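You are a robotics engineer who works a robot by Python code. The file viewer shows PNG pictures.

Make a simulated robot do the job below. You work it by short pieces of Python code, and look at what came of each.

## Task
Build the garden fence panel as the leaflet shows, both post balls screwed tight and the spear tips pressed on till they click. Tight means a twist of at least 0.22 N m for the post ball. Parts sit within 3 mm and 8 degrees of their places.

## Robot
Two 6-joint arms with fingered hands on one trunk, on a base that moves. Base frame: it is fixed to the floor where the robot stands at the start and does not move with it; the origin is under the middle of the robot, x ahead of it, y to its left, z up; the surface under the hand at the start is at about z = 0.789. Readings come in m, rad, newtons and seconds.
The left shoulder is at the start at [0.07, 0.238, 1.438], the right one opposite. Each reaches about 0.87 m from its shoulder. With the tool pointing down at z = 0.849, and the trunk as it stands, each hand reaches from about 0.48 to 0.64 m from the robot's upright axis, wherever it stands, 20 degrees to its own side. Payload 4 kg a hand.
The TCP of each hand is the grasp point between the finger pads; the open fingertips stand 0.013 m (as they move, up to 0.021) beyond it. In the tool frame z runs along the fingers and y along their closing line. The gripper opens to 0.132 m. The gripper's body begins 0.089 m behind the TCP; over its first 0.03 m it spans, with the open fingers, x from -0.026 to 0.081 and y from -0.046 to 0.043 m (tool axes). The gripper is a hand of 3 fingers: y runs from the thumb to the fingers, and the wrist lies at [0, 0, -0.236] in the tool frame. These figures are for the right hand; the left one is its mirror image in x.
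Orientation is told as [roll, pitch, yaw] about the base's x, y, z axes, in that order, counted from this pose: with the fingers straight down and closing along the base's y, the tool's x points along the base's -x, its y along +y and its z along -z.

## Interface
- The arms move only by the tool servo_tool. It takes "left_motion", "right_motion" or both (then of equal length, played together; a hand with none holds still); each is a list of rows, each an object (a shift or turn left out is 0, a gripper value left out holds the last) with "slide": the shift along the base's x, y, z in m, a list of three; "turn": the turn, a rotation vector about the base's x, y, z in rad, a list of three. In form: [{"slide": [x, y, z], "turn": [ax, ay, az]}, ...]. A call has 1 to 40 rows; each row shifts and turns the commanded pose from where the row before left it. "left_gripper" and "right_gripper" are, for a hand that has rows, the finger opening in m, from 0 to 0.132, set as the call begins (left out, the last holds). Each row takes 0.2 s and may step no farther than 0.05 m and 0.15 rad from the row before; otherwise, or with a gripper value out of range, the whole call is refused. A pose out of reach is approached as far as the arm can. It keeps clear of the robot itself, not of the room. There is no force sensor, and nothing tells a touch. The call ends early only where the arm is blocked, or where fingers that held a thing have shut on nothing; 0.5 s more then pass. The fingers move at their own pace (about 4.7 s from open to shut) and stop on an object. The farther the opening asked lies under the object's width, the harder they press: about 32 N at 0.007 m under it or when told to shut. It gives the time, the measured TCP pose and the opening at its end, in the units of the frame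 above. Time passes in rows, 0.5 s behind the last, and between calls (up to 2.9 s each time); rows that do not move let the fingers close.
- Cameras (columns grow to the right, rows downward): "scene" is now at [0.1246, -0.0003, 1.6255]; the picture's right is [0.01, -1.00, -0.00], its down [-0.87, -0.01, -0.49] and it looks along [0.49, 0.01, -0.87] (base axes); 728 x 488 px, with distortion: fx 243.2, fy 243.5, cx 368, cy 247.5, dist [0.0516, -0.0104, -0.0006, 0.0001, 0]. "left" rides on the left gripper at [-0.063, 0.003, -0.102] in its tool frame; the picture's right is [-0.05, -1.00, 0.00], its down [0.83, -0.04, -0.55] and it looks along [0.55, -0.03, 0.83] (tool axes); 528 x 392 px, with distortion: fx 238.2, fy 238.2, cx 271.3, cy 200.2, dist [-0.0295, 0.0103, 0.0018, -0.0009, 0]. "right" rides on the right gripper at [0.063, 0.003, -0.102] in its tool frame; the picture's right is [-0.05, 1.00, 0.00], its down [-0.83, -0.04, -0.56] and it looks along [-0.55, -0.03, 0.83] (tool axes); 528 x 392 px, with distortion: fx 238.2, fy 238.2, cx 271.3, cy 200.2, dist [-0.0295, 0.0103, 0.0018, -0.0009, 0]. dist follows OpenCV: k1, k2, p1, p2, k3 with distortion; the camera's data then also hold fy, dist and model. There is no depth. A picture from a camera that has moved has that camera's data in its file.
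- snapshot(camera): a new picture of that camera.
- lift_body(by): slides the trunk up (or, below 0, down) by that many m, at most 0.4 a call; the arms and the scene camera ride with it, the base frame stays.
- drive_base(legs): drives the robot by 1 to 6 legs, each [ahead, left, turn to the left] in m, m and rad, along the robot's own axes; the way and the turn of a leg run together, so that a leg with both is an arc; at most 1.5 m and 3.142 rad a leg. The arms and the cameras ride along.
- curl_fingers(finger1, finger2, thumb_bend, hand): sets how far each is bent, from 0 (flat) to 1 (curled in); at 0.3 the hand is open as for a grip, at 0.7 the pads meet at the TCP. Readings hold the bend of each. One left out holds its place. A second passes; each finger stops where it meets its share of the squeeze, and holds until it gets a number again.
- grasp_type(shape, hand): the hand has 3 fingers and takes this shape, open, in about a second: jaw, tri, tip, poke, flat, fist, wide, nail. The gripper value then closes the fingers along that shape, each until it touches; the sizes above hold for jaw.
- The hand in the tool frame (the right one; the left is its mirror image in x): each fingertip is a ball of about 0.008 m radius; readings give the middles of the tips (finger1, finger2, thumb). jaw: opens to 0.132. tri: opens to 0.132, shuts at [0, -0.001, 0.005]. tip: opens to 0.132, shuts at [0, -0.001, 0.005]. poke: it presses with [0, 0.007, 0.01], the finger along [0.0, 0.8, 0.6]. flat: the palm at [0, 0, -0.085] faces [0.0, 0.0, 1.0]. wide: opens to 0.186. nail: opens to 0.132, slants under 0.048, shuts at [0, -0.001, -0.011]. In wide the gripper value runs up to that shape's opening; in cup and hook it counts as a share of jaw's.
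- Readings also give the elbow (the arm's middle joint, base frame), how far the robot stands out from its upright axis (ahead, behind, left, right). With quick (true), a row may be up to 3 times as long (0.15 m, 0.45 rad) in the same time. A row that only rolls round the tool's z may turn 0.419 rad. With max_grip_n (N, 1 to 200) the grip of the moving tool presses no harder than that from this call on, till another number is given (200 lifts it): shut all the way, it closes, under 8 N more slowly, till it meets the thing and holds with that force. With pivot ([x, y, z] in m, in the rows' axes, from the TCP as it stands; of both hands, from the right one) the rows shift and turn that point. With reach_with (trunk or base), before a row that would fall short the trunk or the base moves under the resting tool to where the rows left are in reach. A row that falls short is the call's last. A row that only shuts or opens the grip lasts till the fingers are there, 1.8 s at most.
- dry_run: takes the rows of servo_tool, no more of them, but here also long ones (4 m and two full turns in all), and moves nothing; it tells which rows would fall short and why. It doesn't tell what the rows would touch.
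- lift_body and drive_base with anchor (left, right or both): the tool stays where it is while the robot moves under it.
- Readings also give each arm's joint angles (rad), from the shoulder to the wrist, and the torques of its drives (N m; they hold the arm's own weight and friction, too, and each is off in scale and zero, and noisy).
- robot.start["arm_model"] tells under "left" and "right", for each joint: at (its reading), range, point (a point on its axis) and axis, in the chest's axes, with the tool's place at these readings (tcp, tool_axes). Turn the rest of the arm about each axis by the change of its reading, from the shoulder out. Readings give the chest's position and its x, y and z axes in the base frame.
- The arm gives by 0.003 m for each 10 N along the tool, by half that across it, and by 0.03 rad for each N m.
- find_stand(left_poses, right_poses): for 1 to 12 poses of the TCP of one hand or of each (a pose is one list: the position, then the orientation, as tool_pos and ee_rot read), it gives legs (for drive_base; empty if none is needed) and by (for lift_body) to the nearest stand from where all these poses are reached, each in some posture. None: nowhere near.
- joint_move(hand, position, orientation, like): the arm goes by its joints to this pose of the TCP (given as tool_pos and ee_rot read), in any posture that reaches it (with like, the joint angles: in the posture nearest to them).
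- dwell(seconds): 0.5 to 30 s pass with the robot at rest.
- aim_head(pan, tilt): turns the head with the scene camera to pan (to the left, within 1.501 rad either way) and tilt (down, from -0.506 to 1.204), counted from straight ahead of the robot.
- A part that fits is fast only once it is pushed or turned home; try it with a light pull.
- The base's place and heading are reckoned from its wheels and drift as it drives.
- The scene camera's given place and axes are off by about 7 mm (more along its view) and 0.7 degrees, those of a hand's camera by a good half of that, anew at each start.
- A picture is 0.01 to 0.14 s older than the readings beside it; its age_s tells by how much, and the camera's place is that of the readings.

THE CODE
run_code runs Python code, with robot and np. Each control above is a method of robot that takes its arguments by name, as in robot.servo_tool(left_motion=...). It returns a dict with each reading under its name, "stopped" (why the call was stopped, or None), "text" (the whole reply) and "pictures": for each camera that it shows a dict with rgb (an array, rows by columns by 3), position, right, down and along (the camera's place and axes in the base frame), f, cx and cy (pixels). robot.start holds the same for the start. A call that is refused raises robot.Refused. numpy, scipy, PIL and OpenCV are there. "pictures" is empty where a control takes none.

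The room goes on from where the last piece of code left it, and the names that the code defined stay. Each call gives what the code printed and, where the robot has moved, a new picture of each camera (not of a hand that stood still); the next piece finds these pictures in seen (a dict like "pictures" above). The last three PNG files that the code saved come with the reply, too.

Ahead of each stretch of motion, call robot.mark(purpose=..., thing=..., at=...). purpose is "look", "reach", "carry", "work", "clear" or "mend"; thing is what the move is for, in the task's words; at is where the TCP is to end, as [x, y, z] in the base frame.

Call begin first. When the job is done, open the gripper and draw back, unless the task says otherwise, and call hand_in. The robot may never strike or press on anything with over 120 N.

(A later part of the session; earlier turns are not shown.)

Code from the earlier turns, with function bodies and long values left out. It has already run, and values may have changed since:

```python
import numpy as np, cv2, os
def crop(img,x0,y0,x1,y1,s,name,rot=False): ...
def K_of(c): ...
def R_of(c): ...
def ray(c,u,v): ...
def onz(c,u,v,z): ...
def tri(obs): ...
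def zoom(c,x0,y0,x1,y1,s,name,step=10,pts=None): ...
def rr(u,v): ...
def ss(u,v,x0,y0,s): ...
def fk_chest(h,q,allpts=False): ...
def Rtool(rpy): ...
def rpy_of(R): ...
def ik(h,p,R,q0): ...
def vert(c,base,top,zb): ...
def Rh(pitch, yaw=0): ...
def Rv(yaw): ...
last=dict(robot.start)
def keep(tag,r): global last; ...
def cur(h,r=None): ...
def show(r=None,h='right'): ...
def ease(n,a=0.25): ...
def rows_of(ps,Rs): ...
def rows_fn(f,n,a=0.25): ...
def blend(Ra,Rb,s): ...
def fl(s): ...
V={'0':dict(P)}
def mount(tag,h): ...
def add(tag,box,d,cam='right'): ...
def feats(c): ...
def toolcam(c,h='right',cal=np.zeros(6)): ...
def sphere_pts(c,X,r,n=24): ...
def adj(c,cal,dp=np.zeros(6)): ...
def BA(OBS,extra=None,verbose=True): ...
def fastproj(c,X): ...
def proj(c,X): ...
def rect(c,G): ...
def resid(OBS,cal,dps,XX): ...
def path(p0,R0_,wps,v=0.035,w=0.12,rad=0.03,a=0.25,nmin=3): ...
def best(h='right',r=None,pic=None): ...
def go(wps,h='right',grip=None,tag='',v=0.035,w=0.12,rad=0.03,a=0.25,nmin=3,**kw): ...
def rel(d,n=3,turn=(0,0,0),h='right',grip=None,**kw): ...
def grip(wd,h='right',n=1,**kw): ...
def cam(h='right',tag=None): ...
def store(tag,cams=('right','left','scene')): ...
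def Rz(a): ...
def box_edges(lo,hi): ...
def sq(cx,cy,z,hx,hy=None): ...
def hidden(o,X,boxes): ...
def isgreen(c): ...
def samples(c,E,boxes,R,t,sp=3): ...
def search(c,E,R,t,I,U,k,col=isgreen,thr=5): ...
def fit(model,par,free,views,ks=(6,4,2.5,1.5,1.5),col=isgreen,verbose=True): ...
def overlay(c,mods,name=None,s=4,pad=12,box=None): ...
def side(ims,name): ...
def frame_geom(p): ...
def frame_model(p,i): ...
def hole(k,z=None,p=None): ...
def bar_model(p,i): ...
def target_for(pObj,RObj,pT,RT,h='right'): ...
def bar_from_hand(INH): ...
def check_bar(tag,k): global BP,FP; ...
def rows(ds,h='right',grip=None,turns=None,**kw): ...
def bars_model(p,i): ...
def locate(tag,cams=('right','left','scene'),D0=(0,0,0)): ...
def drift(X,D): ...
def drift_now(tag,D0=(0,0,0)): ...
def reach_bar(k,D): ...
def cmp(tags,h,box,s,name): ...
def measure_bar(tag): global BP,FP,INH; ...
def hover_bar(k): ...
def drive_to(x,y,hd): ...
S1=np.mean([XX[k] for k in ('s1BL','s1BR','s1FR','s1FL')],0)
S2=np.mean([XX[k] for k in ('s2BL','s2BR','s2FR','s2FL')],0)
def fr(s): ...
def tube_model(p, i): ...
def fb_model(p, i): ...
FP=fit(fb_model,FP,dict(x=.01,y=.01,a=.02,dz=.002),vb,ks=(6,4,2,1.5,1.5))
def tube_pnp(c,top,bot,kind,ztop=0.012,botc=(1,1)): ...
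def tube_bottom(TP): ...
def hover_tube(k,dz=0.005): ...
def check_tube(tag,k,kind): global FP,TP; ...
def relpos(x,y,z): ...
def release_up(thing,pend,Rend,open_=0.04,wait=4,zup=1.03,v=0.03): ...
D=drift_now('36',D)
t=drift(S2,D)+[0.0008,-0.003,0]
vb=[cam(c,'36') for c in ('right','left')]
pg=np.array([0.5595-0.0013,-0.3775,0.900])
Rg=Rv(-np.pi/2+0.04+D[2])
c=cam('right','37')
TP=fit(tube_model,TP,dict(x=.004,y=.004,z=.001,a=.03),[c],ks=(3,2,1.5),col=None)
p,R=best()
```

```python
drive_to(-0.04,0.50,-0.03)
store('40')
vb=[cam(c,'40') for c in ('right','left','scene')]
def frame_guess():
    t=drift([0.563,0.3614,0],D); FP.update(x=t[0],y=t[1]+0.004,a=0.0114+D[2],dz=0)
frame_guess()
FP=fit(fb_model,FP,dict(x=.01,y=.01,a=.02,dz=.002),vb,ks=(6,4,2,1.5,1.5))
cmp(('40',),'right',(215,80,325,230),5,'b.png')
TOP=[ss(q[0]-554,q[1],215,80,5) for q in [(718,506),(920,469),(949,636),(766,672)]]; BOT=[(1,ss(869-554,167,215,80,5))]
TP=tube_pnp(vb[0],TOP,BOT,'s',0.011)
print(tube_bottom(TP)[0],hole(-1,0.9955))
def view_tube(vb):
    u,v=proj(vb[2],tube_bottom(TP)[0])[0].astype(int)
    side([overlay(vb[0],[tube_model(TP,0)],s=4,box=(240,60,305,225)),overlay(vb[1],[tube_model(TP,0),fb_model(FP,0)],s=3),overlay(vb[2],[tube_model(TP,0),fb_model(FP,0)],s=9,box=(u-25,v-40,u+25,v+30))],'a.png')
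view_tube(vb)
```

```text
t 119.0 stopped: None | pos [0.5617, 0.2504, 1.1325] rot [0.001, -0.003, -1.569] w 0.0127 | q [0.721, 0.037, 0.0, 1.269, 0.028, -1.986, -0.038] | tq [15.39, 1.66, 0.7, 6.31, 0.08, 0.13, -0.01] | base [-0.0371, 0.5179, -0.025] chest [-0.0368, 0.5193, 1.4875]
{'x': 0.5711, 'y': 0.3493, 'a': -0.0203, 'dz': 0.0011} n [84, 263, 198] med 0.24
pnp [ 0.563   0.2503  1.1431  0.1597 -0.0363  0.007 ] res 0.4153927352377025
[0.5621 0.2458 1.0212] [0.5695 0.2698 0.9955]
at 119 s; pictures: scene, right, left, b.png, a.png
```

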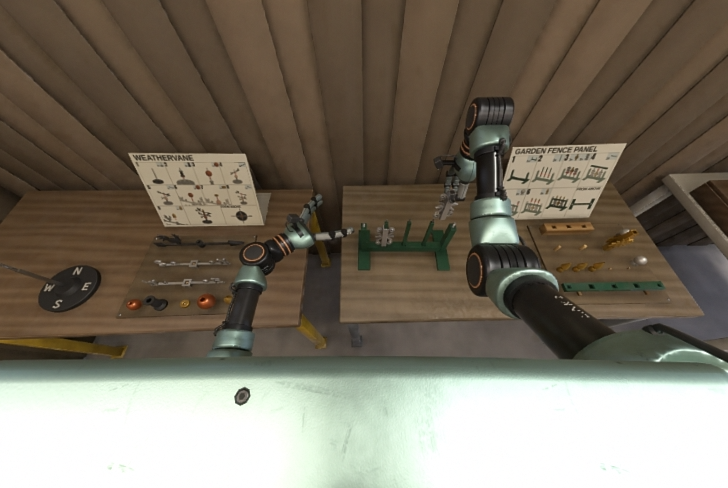

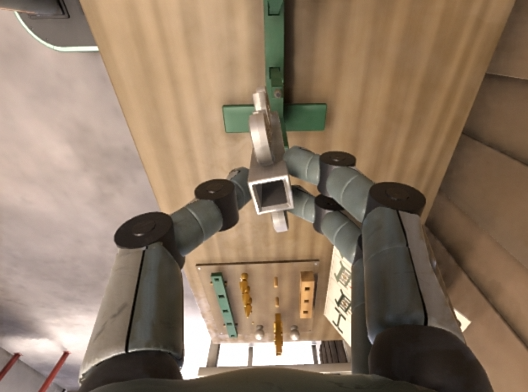

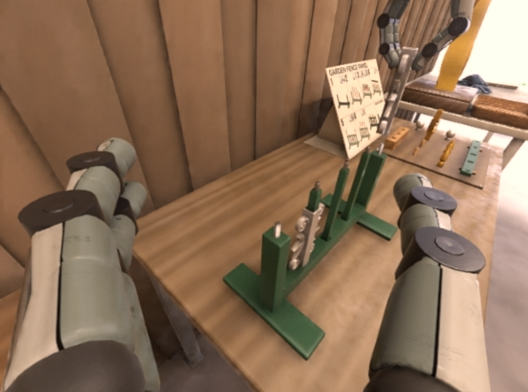

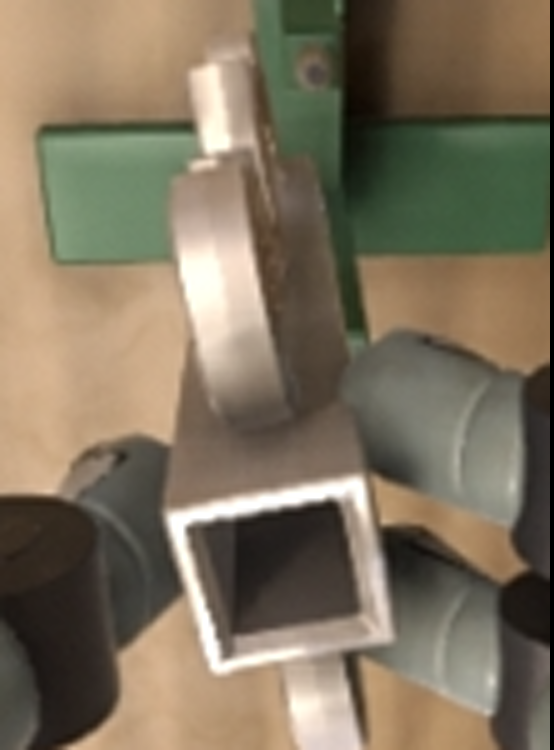

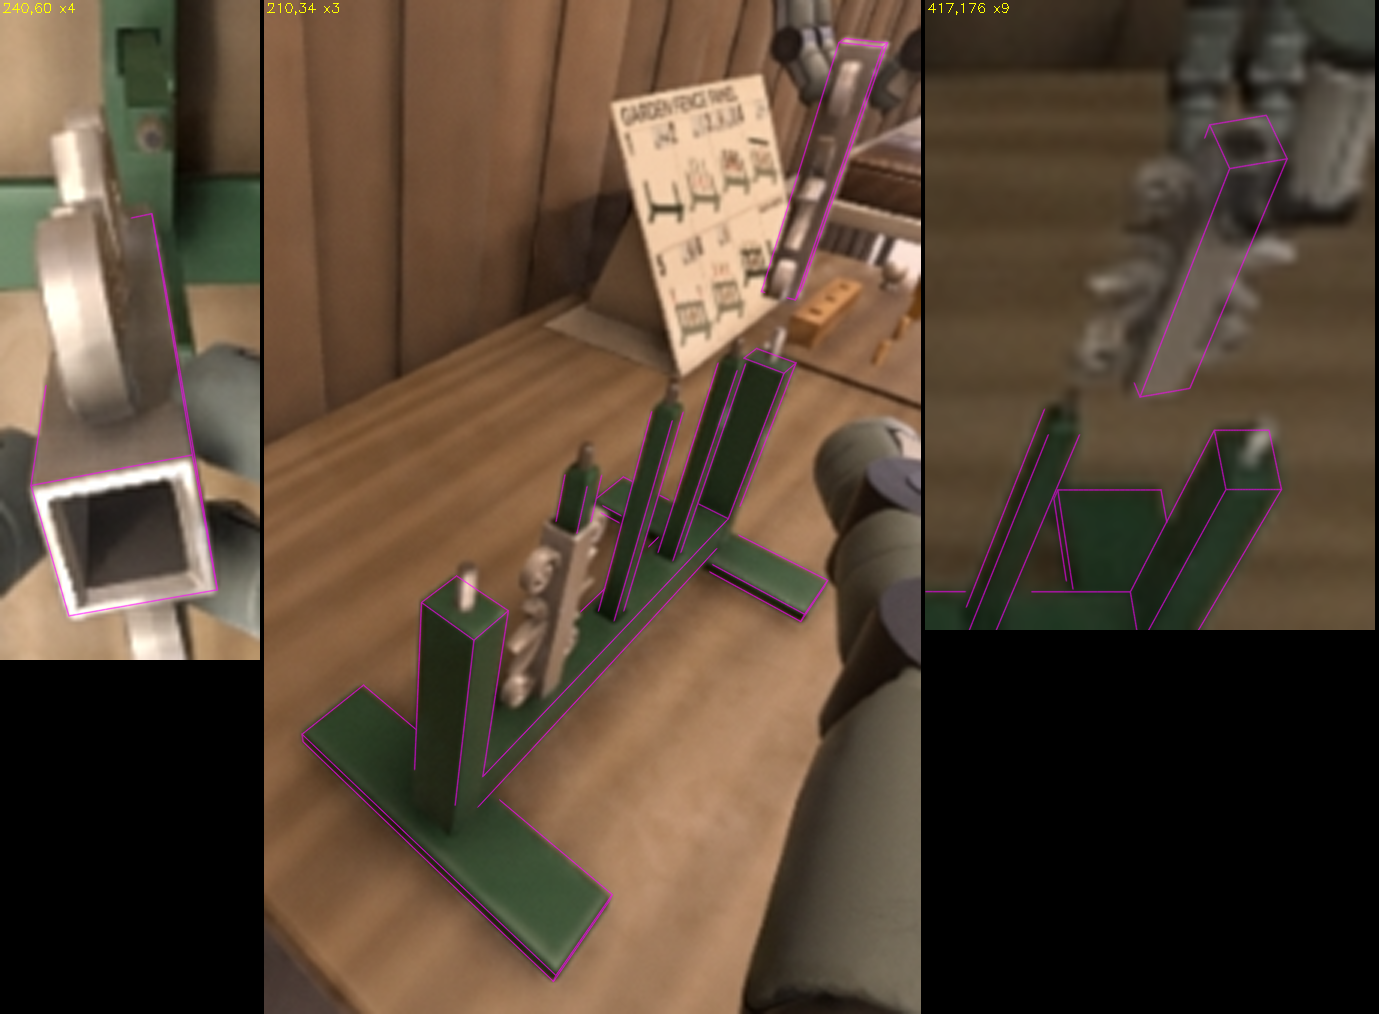

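```python
TOP=[ss(*q,215,80,5) for q in [(163,510),(366,473),(395,641),(214,676)]]; BOT=[(1,ss(311,157,215,80,5))]
TP=tube_pnp(vb[0],TOP,BOT,'s',0.011); print(onz(vb[0],277.3,93.3,0.9955),hole(-1,0.9955))
hover_tube(-1); store('41'); check_tube('41',-1,'s')
```

```text
pnp [ 0.563   0.2501  1.1437  0.1616 -0.02    0.0121] res 0.5170361592868744
[0.5709 0.2684 0.9955] [0.5695 0.2698 0.9955]
t 120.3 stopped: None | pos [0.5692, 0.2671, 1.1088] rot [0.015, 0.019, -1.752] w 0.0137 | q [0.707, 0.0, 0.0, 1.227, 0.017, -1.915, 0.164] | tq [15.31, 0.81, 0.78, 6.96, 0.15, 0.14, -0.04] | base [-0.0371, 0.5175, -0.025] chest [-0.0354, 0.5148, 1.4882]
pnp [ 0.5694  0.2662  1.1208 -0.0217  0.0012  0.001 ] res 0.5533121597143236
{'x': 0.5711, 'y': 0.3491, 'a': -0.0211, 'dz': 0.0001} n [85, 267, 200] med 0.25
{'x': 0.5712, 'y': 0.3478, 'a': -0.0161, 'dz': 0.0034} n [85] med 0.42
stud-bottom [ 0.0002  0.0032 -0.0033] right only [ 0.0006  0.0019 -0.0033]
at 120 s; pictures: scene, right, a.png
```

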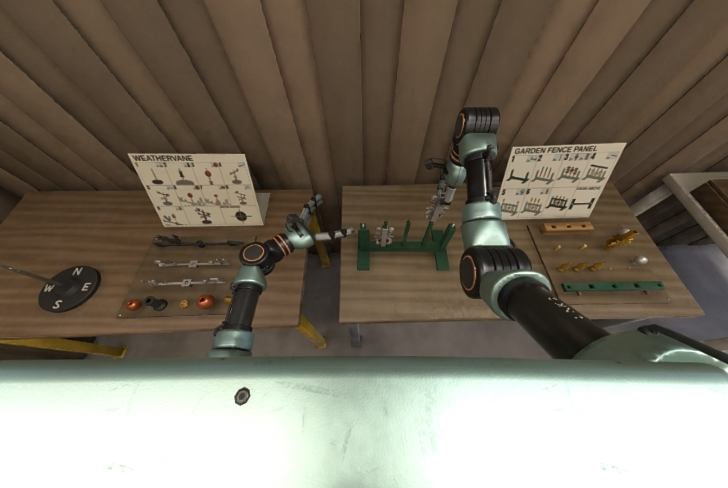

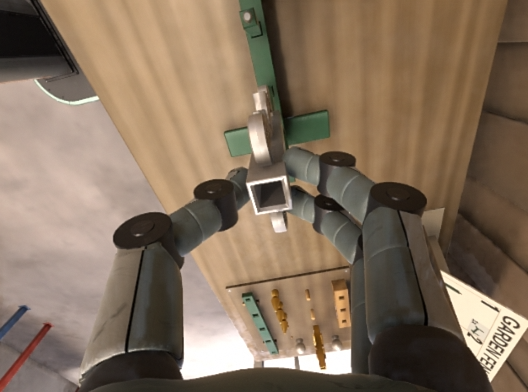

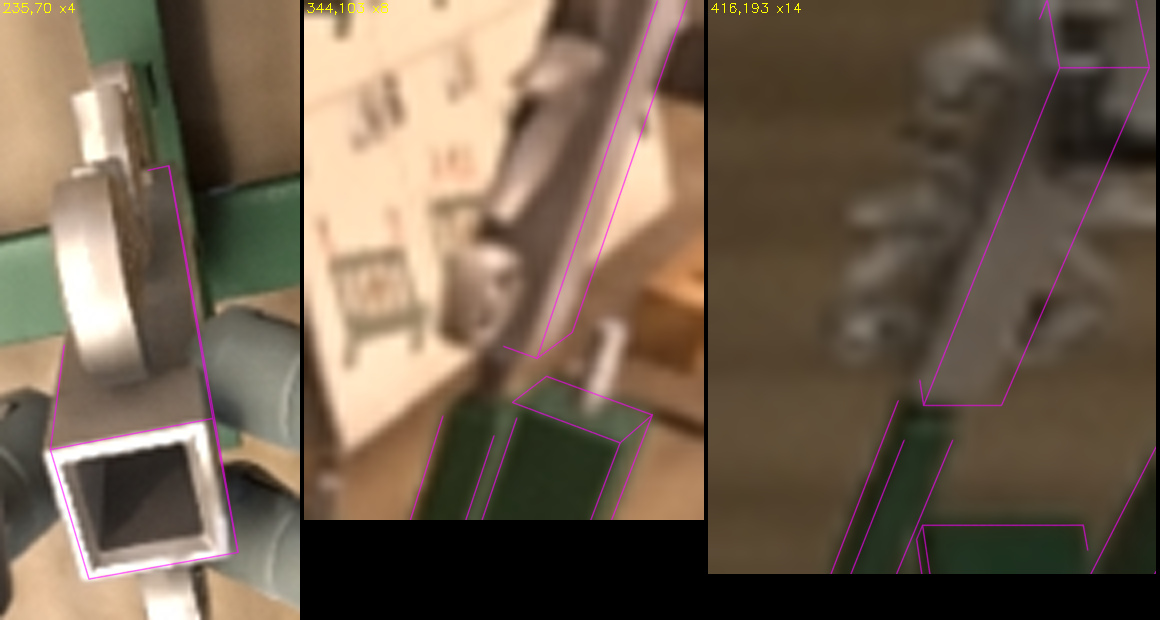

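```python
rows([[0.0003,0.0014,-0.001],[0,0.0006,-0.002]]+[[0,0,-0.004]]*3+[[0,0,-0.003]]*5)
store('42'); cmp(('41','42'),'right',(215,80,325,230),3,'b.png'); cmp(('41','42'),'left',(335,90,405,190),4,'a.png')
```

```text
t 123.3 stopped: None | pos [0.5695, 0.2706, 1.078] rot [0.017, 0.019, -1.752] w 0.0137 | q [0.686, -0.007, 0.0, 1.164, 0.01, -1.831, 0.164] | tq [15.76, -0.43, 0.65, 6.42, 0.03, 0.0, 0.02] | base [-0.0371, 0.5174, -0.025] chest [-0.0354, 0.5143, 1.4882]
at 123 s; pictures: scene, right, b.png, a.png
```

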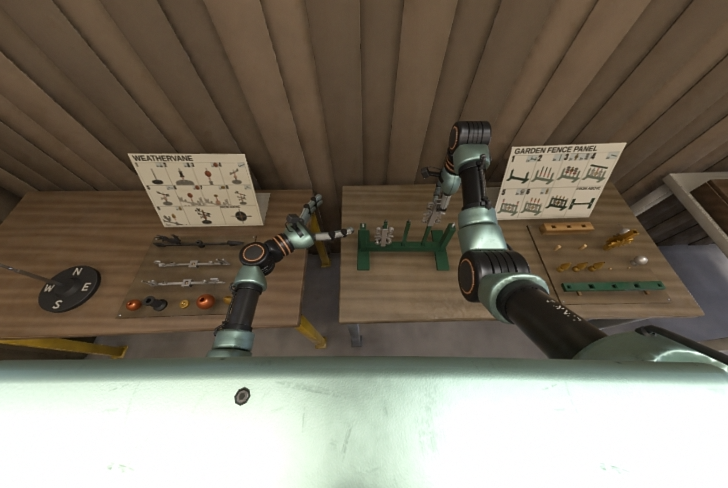

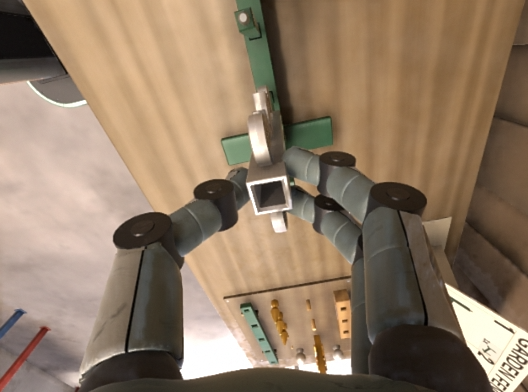

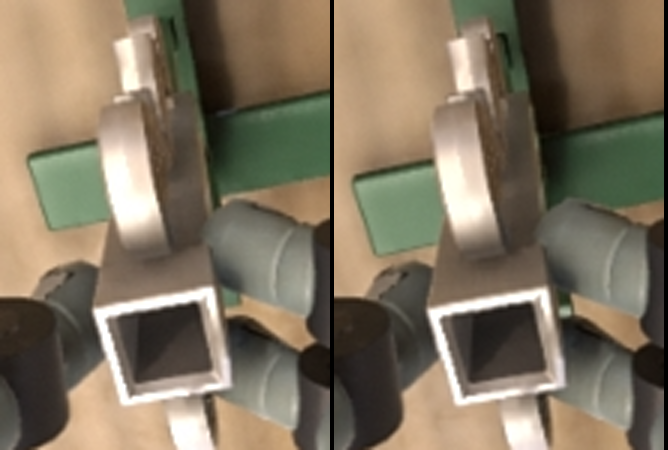

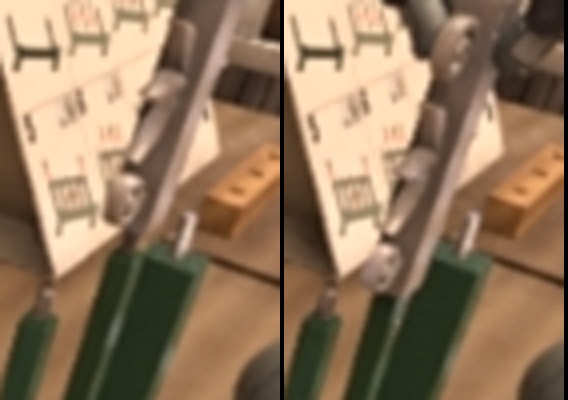

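```python
e=np.diff(ease(14))*0.138
rows([[0,0,-x] for x in e]+[[0,0,-0.003],[0,0,-0.002]])
store('43'); cmp(('34','43'),'right',(215,80,325,330),3,'b.png'); cmp(('43',),'left',(300,120,420,270),4,'a.png')
```

```text
t 127.4 stopped: None | pos [0.5708, 0.2692, 0.9384] rot [0.017, 0.019, -1.752] w 0.0142 | q [0.726, -0.005, 0.0, 0.642, 0.012, -1.347, 0.159] | tq [13.77, 0.19, 0.56, 5.37, 0.24, 0.08, -0.01] | base [-0.0371, 0.5174, -0.025] chest [-0.0358, 0.5145, 1.4883]
at 127 s; pictures: scene, right, b.png, a.png
```

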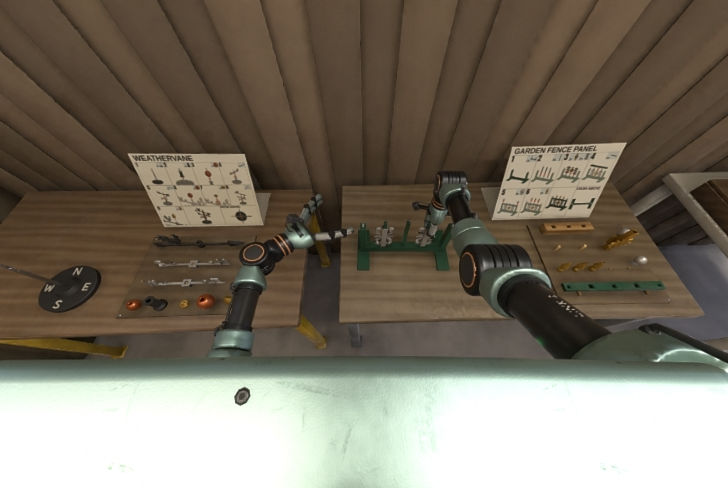

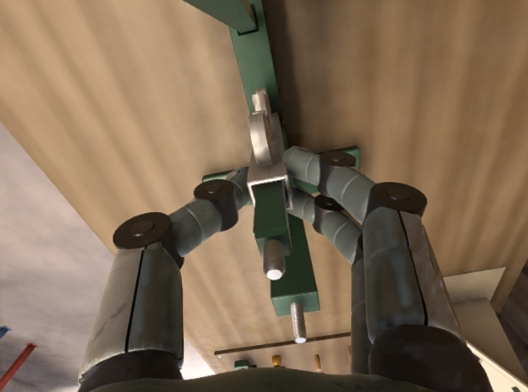

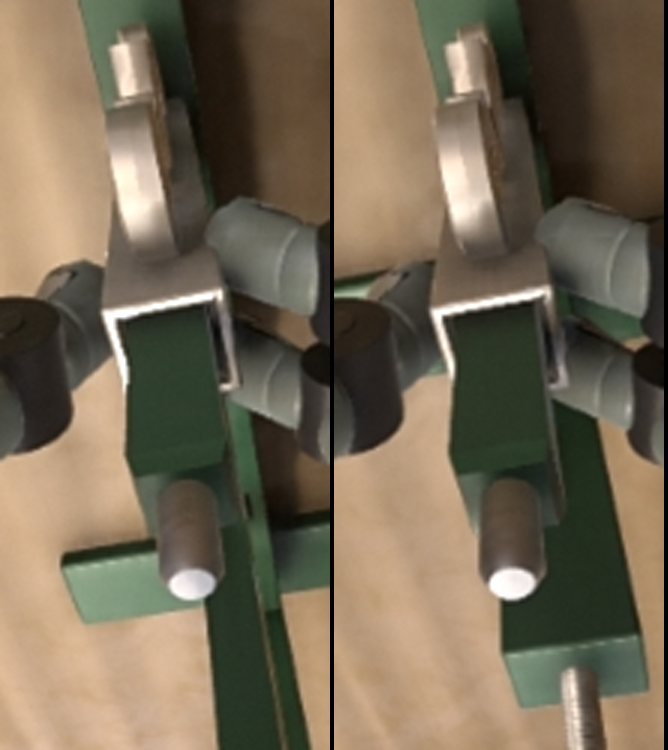

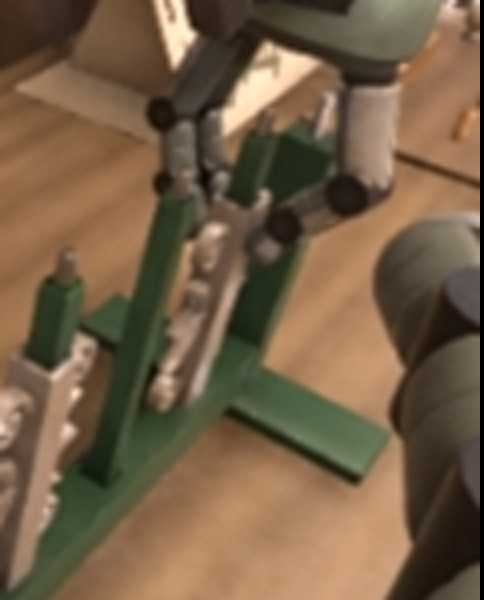

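```python
release_up('second scroll ornament',relpos(0.575,-0.31,1.035),Rv(-1.57))
FP['cov']=(1,-1)
robot.mark(purpose='reach',thing='rosette ornament',at=[0.56,-0.48,0.90])
drive_to(-0.008,-0.14,-0.035)
store('44'); D=drift_now('44',D)
S3=S2+(S2-S1)
t=drift(S3,D)+[0,-0.002,0]; print(t)
TP=dict(kind='r',hw=0.0094,L=0.122,x=t[0],y=t[1],z=0.912,a=0.04+D[2],rx=0,ry=0)
vb=[cam(c,'44') for c in ('right','left')]
side([overlay(c,[tube_model(TP,0)],s=6,pad=25) for c in vb],'a.png')
c=cam('right','2'); TP0=dict(TP,x=S3[0],y=S3[1],a=0.04); zoom(c,440,215,528,315,6,'b.png',pts=proj(c,[[S3[0]-0.011,S3[1],z] for z in (0.912,0.90,0.89,0.88,0.87,0.85)]))
```

```text
t 131.2 stopped: None | pos [0.5279, 0.1926, 1.0325] rot [0.002, -0.001, -1.567] w 0.0396 | q [0.538, 0.157, 0.0, 1.25, 0.136, -1.787, -0.079] | tq [13.56, 1.94, 0.58, 6.17, -0.03, 0.09, 0.04] | base [-0.0371, 0.5174, -0.025] chest [-0.0368, 0.5149, 1.4868]
t 135.1 stopped: None | pos [0.5581, -0.4801, 1.0336] rot [0.003, -0.005, -1.569] w 0.0396 | q [0.538, 0.155, 0.0, 1.25, 0.134, -1.785, -0.079] | tq [13.39, 3.14, 0.74, 6.25, -0.03, 0.06, -0.01] | base [-0.0123, -0.1595, -0.024] chest [-0.0071, -0.1565, 1.4874]
drift [-0.0195 -0.0272 -0.0317] [54] 0.1763675695062119
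drift [-0.0168 -0.0275 -0.033 ] [55] 0.06529636232325231
[ 0.5545 -0.4858  0.9143]
at 135 s; pictures: scene, right, left, a.png, b.png
```

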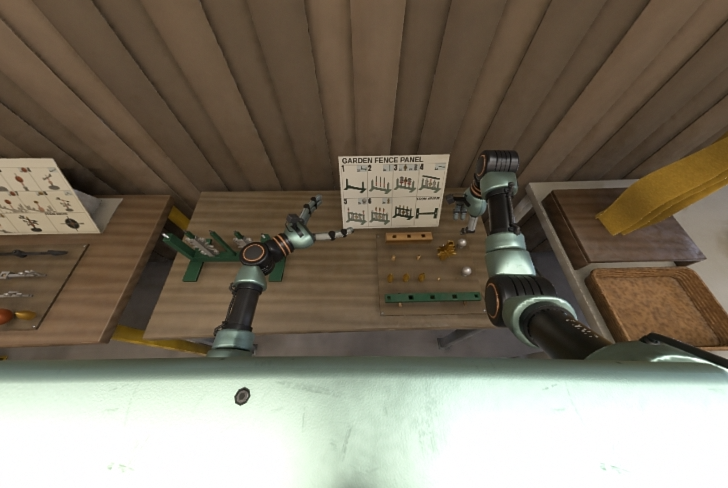

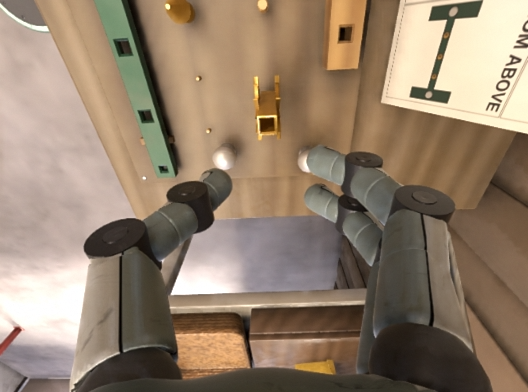

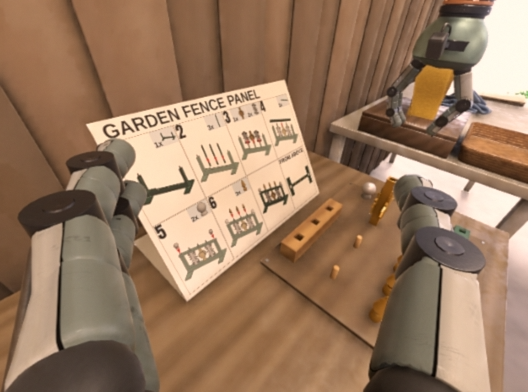

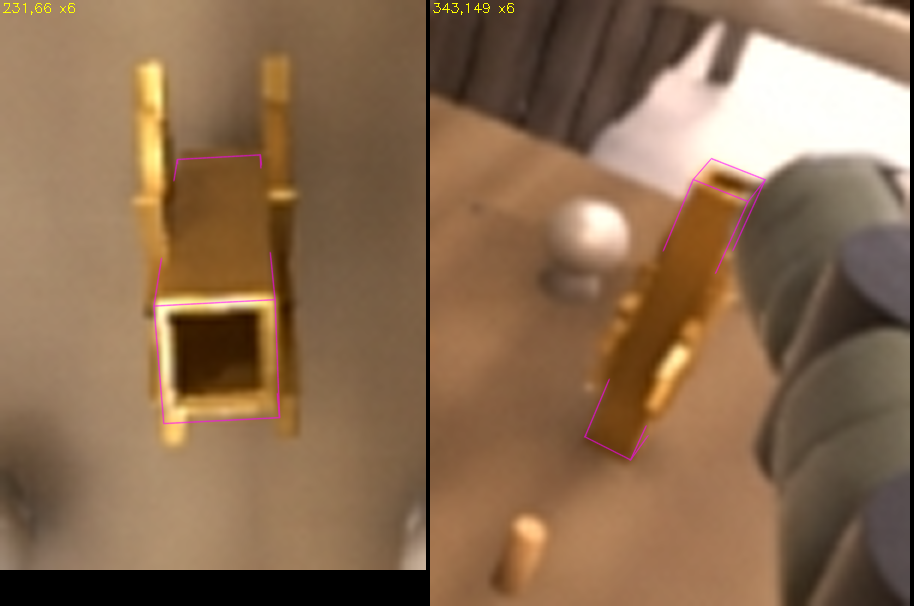

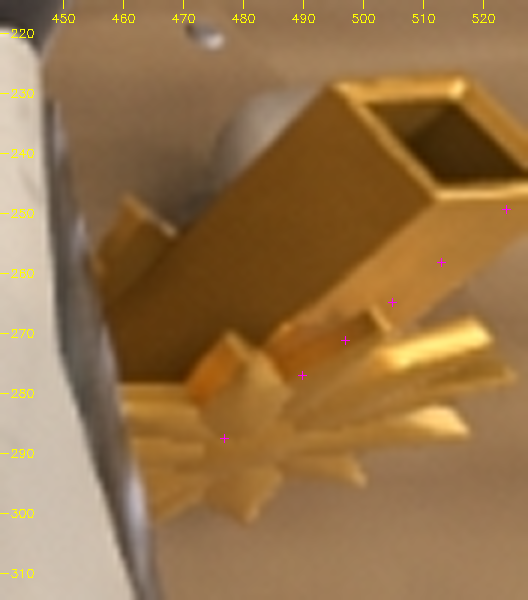

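```python
pg=np.array([0.5545-0.001,-0.4848,0.9025]); Rg=Rv(-np.pi/2+0.04+D[2])
go([(pg+[0,0,0.05],Rg),(pg,Rg)],v=0.022)
store('45'); c=cam('right','45'); p,R=best(); print(p)
TP.update(x=0.5545,y=-0.4848)
TP=fit(tube_model,TP,dict(x=.004,y=.004,z=.001,a=.03),[c],ks=(3,2,1.5),col=None)
print(R.T@(tube_model(TP,0)[3]-p))
side([overlay(c,[tube_model(TP,0)],s=4,box=(205,75,335,235))],'a.png')
```

```text
t 137.1 stopped: None | pos [0.5531, -0.4854, 0.9029] rot [-0.004, -0.002, -1.562] w 0.0396 | q [0.581, 0.131, 0.0, 0.764, 0.11, -1.351, -0.133] | tq [13.01, 2.85, 0.64, 6.3, 0.1, -0.03, 0.05] | base [-0.0122, -0.1597, -0.024] chest [-0.0068, -0.1595, 1.4874]
[ 0.553  -0.4854  0.903 ]
{'x': 0.5544, 'y': -0.4863, 'z': 0.9109, 'a': 0.0072} n [60] med 0.22
[-0.001   0.0014 -0.0078]
at 137 s; pictures: scene, right, a.png
```

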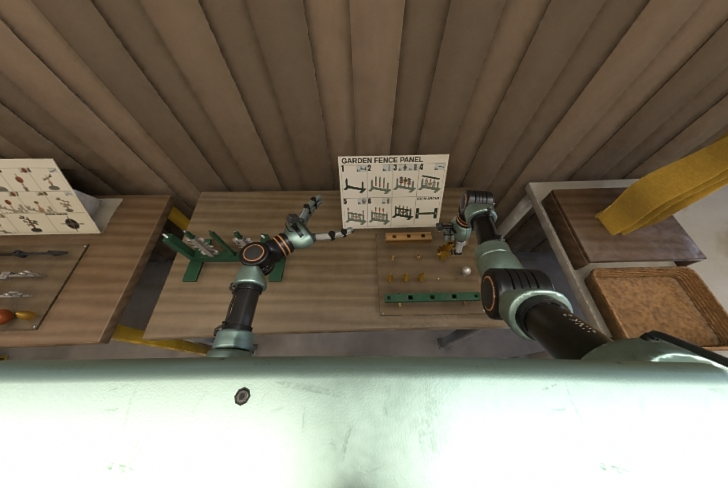

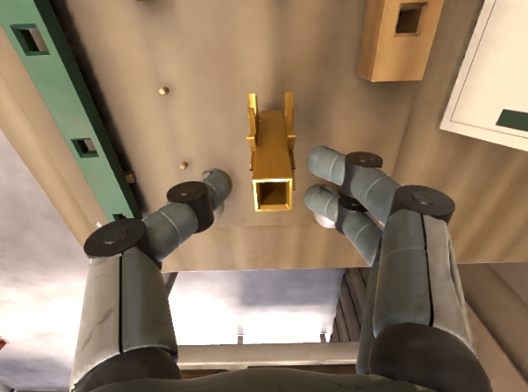

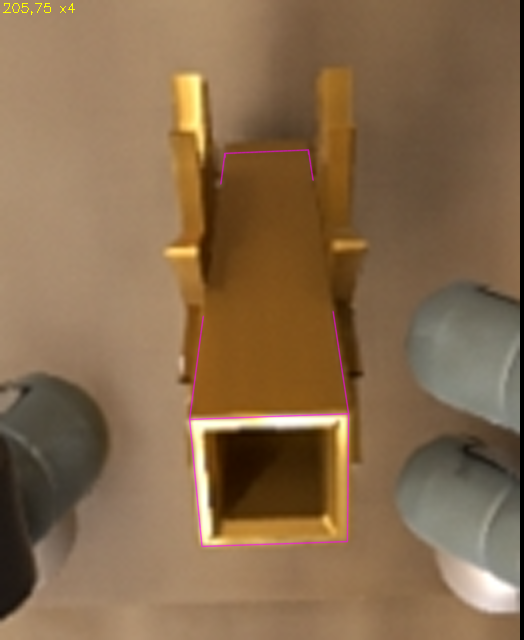

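```python
grip(0.0,max_grip_n=12); store('46')
assert 0.011<last['right_width']<0.02
robot.mark(purpose='carry',thing='rosette ornament',at=[0.567,0.34,0.94])
p,R=best()
go([(p+[0,0,0.05],R),(relpos(0.614,-0.22,1.132),R)],v=0.028,rad=0.015,a=0.3)
store('47'); cmp(('46','47'),'right',(215,80,325,230),4,'a.png')
```

```text
t 139.8 stopped: None | pos [0.5539, -0.4853, 0.9016] rot [-0.004, -0.002, -1.562] w 0.0117 | q [0.583, 0.131, 0.0, 0.761, 0.11, -1.349, -0.133] | tq [13.86, 2.99, 0.62, 6.64, 0.08, -0.07, -0.01] | base [-0.0122, -0.1597, -0.024] chest [-0.0064, -0.1596, 1.4874]
[[0.012, 0.0153, 0.0048], [-0.0119, 0.0081, 0.0034], [-0.0005, -0.0139, 0.0031]]
t 142.7 stopped: None | pos [0.5951, -0.395, 1.1328] rot [-0.003, 0.006, -1.563] w 0.0098 | q [0.74, -0.037, 0.0, 1.246, -0.024, -1.988, -0.019] | tq [15.81, 0.17, 0.75, 6.54, 0.19, 0.12, 0.0] | base [-0.0122, -0.1597, -0.024] chest [-0.0063, -0.1594, 1.4874]
at 143 s; pictures: scene, right, a.png
```

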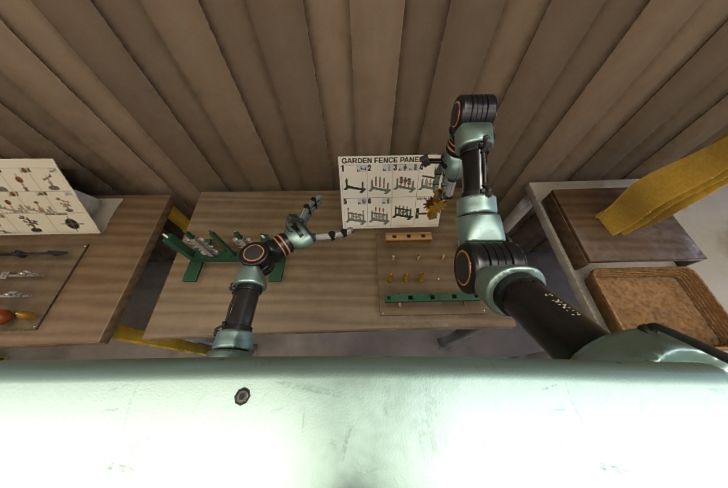

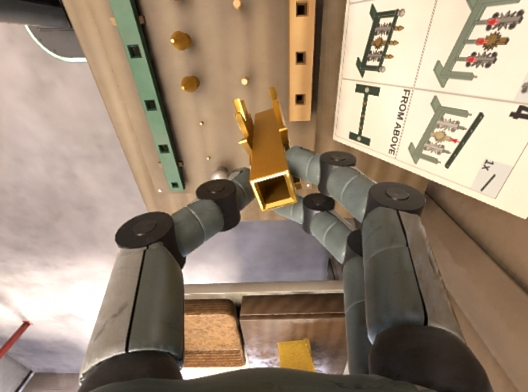

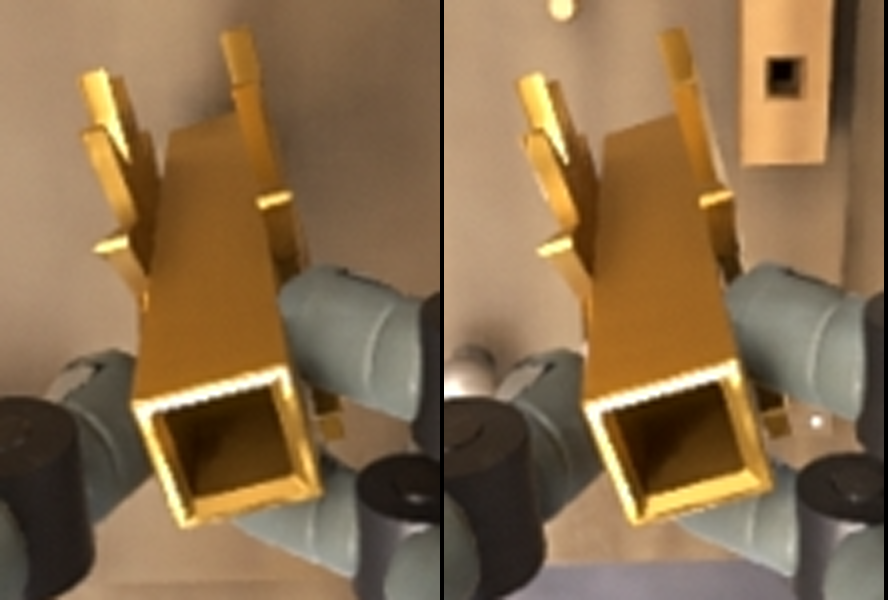

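```python
print(last['right_fingertips'],last['right_bend'])
store('48'); cmp(('47','48'),'right',(215,80,325,230),5,'a.png'); cmp(('48',),'left',(350,10,470,160),5,'b.png')
```

```text
[[0.0111, 0.016, 0.0068], [-0.011, 0.0066, 0.0039], [0.0005, -0.0125, 0.0038]] [0.65, 0.71, 0.67]
at 143 s; pictures: a.png, b.png
```

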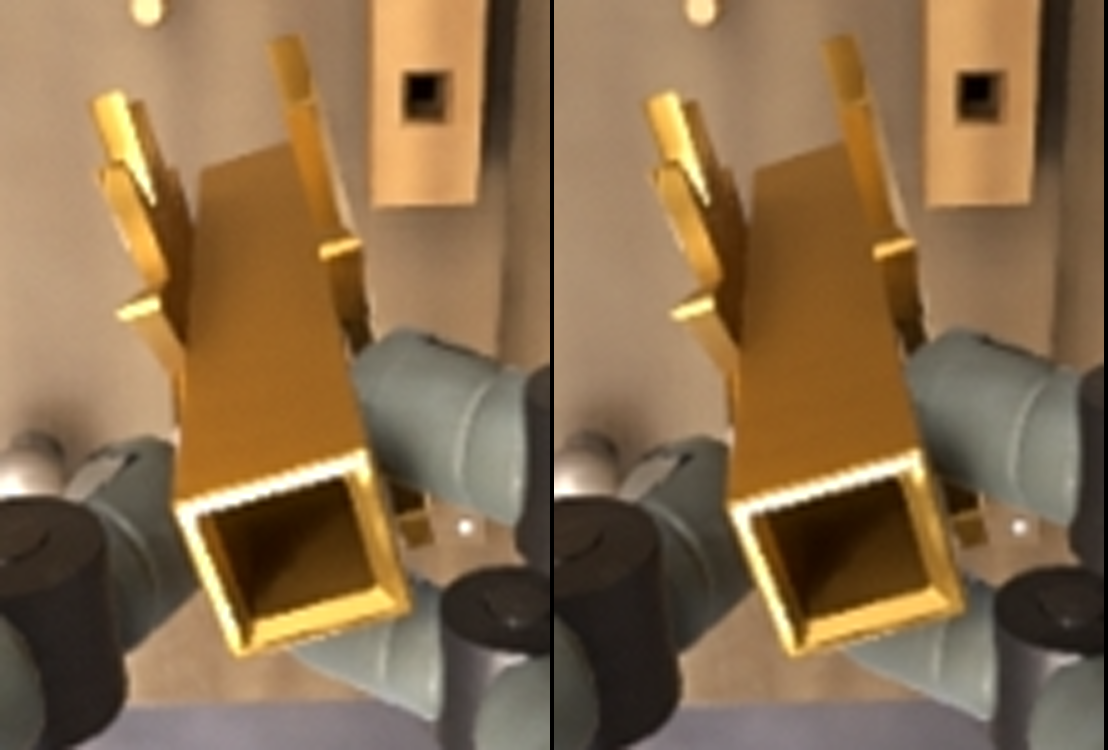

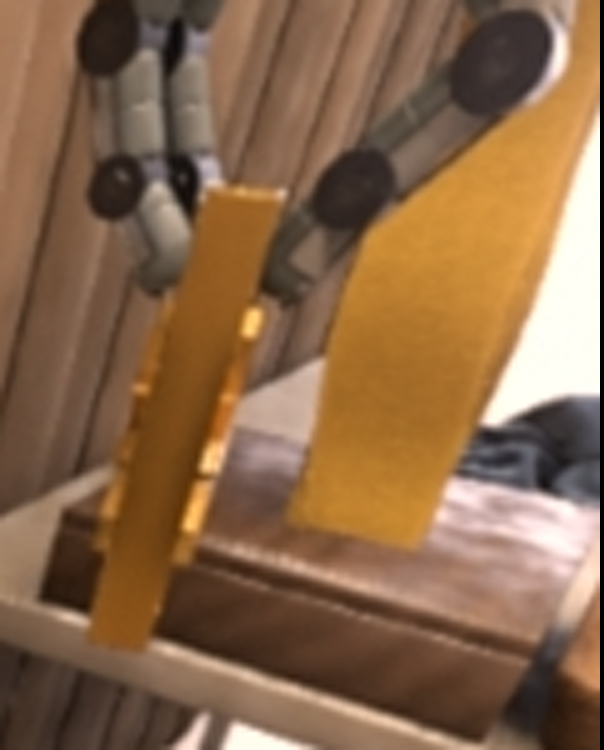

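```python
drive_to(-0.04,0.535,-0.03)
store('49')
vb=[cam(c,'49') for c in ('right','left','scene')]
frame_guess()
FP=fit(fb_model,FP,dict(x=.01,y=.01,a=.02,dz=.002),vb,ks=(6,4,2,1.5,1.5))
cmp(('49',),'right',(215,60,325,230),5,'b.png')
TOP=[ss(*q,215,80,5) for q in [(173,509),(366,450),(412,609),(236,661)]]; BOT=[(-1,ss(200,169,215,80,5))]
TP=tube_pnp(vb[0],TOP,BOT,'r',0.0095)
print(tube_bottom(TP)[0],hole(0,0.9955))
view_tube(vb)
```

```text
t 146.8 stopped: None | pos [0.57, 0.3125, 1.1338] rot [-0.003, 0.006, -1.57] w 0.009 | q [0.742, -0.035, 0.0, 1.244, -0.024, -1.986, -0.019] | tq [15.89, -1.18, 0.58, 6.29, 0.21, 0.08, 0.02] | base [-0.0354, 0.5544, -0.034] chest [-0.0303, 0.5529, 1.4879]
{'x': 0.57, 'y': 0.3473, 'a': -0.0272, 'dz': -0.0002} n [43, 226, 160] med 0.24
pnp [0.571  0.3135 1.1417 0.2631 0.0089 0.0347] res 0.5287217255383894
[0.5668 0.3146 1.0197] [0.57   0.3473 0.9955]
at 147 s; pictures: scene, right, left, b.png, a.png
```

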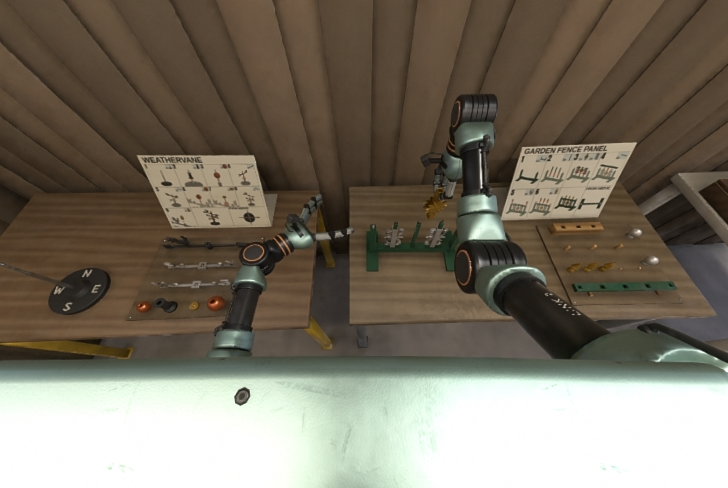

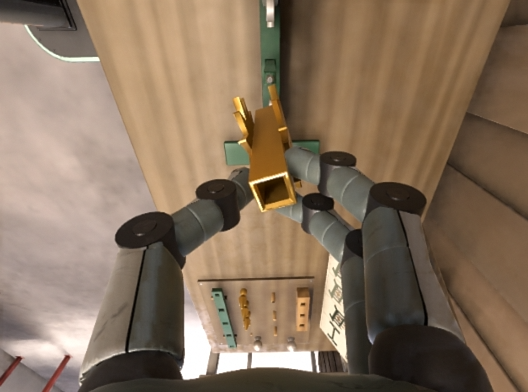

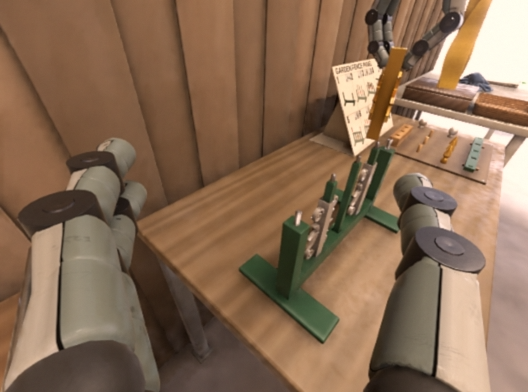

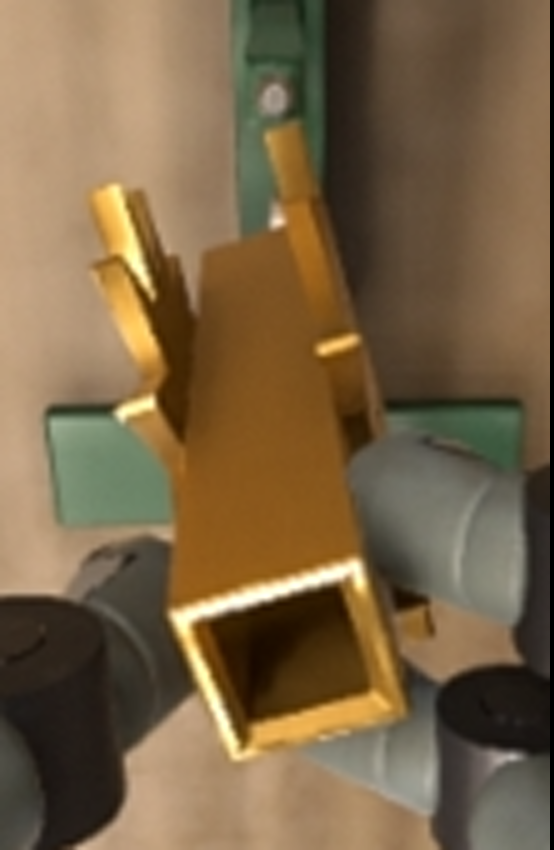

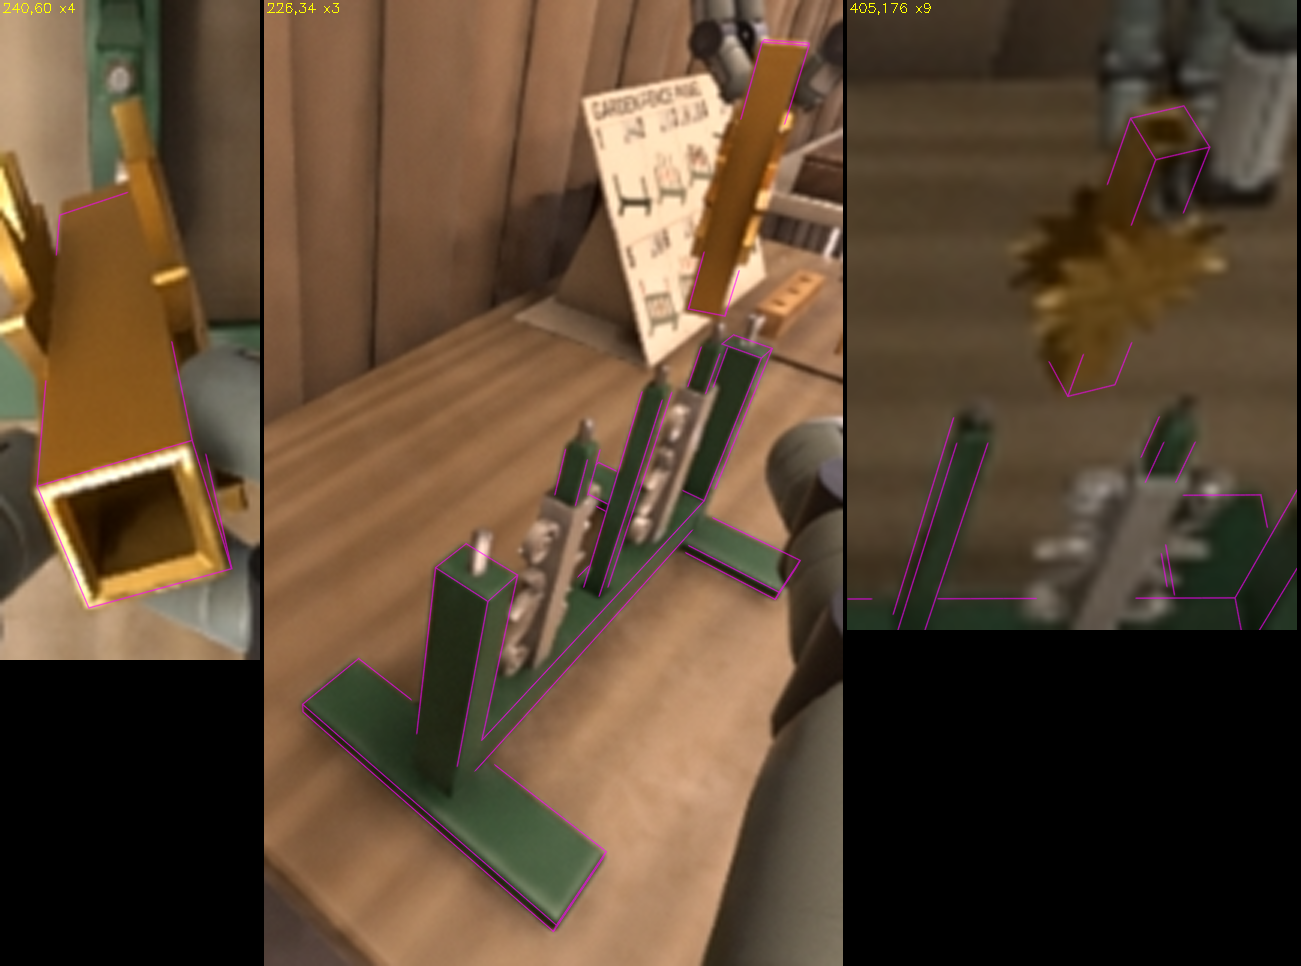

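```python
TOP=[ss(*q,215,60,5) for q in [(169,613),(362,555),(409,714),(233,764)]]; BOT=[(-1,ss(203,253,215,60,5))]
TP=tube_pnp(vb[0],TOP,BOT,'r',0.0095); print(onz(vb[0],*ss(274,99,215,60,5),0.9955),hole(0,0.9955))
hover_tube(0); store('50'); check_tube('50',0,'r'); cmp(('50',),'right',(215,60,325,230),5,'b.png')
```

```text
pnp [0.5707 0.3134 1.1422 0.2641 0.0334 0.025 ] res 0.5090909693923891
[0.5696 0.3454 0.9955] [0.57   0.3473 0.9955]
t 149.0 stopped: None | pos [0.5684, 0.3484, 1.1143] rot [0.024, -0.026, -1.863] w 0.0098 | q [0.702, -0.129, 0.0, 1.241, -0.14, -1.927, 0.29] | tq [15.61, -1.7, 0.77, 6.71, 0.08, 0.03, -0.03] | base [-0.0354, 0.5545, -0.034] chest [-0.0323, 0.5549, 1.4869]
pnp [ 0.5704  0.3493  1.1232 -0.0277 -0.0011 -0.002 ] res 0.988478140426982
{'x': 0.5701, 'y': 0.347, 'a': -0.0253, 'dz': 0.0011} n [41, 217, 116] med 0.23
{'x': 0.5699, 'y': 0.346, 'a': -0.0226, 'dz': 0.0034} n [39] med 0.28
stud-bottom [-0.0005 -0.0022 -0.0057] right only [-0.0007 -0.0032 -0.0057]
at 149 s; pictures: scene, right, a.png, b.png
```

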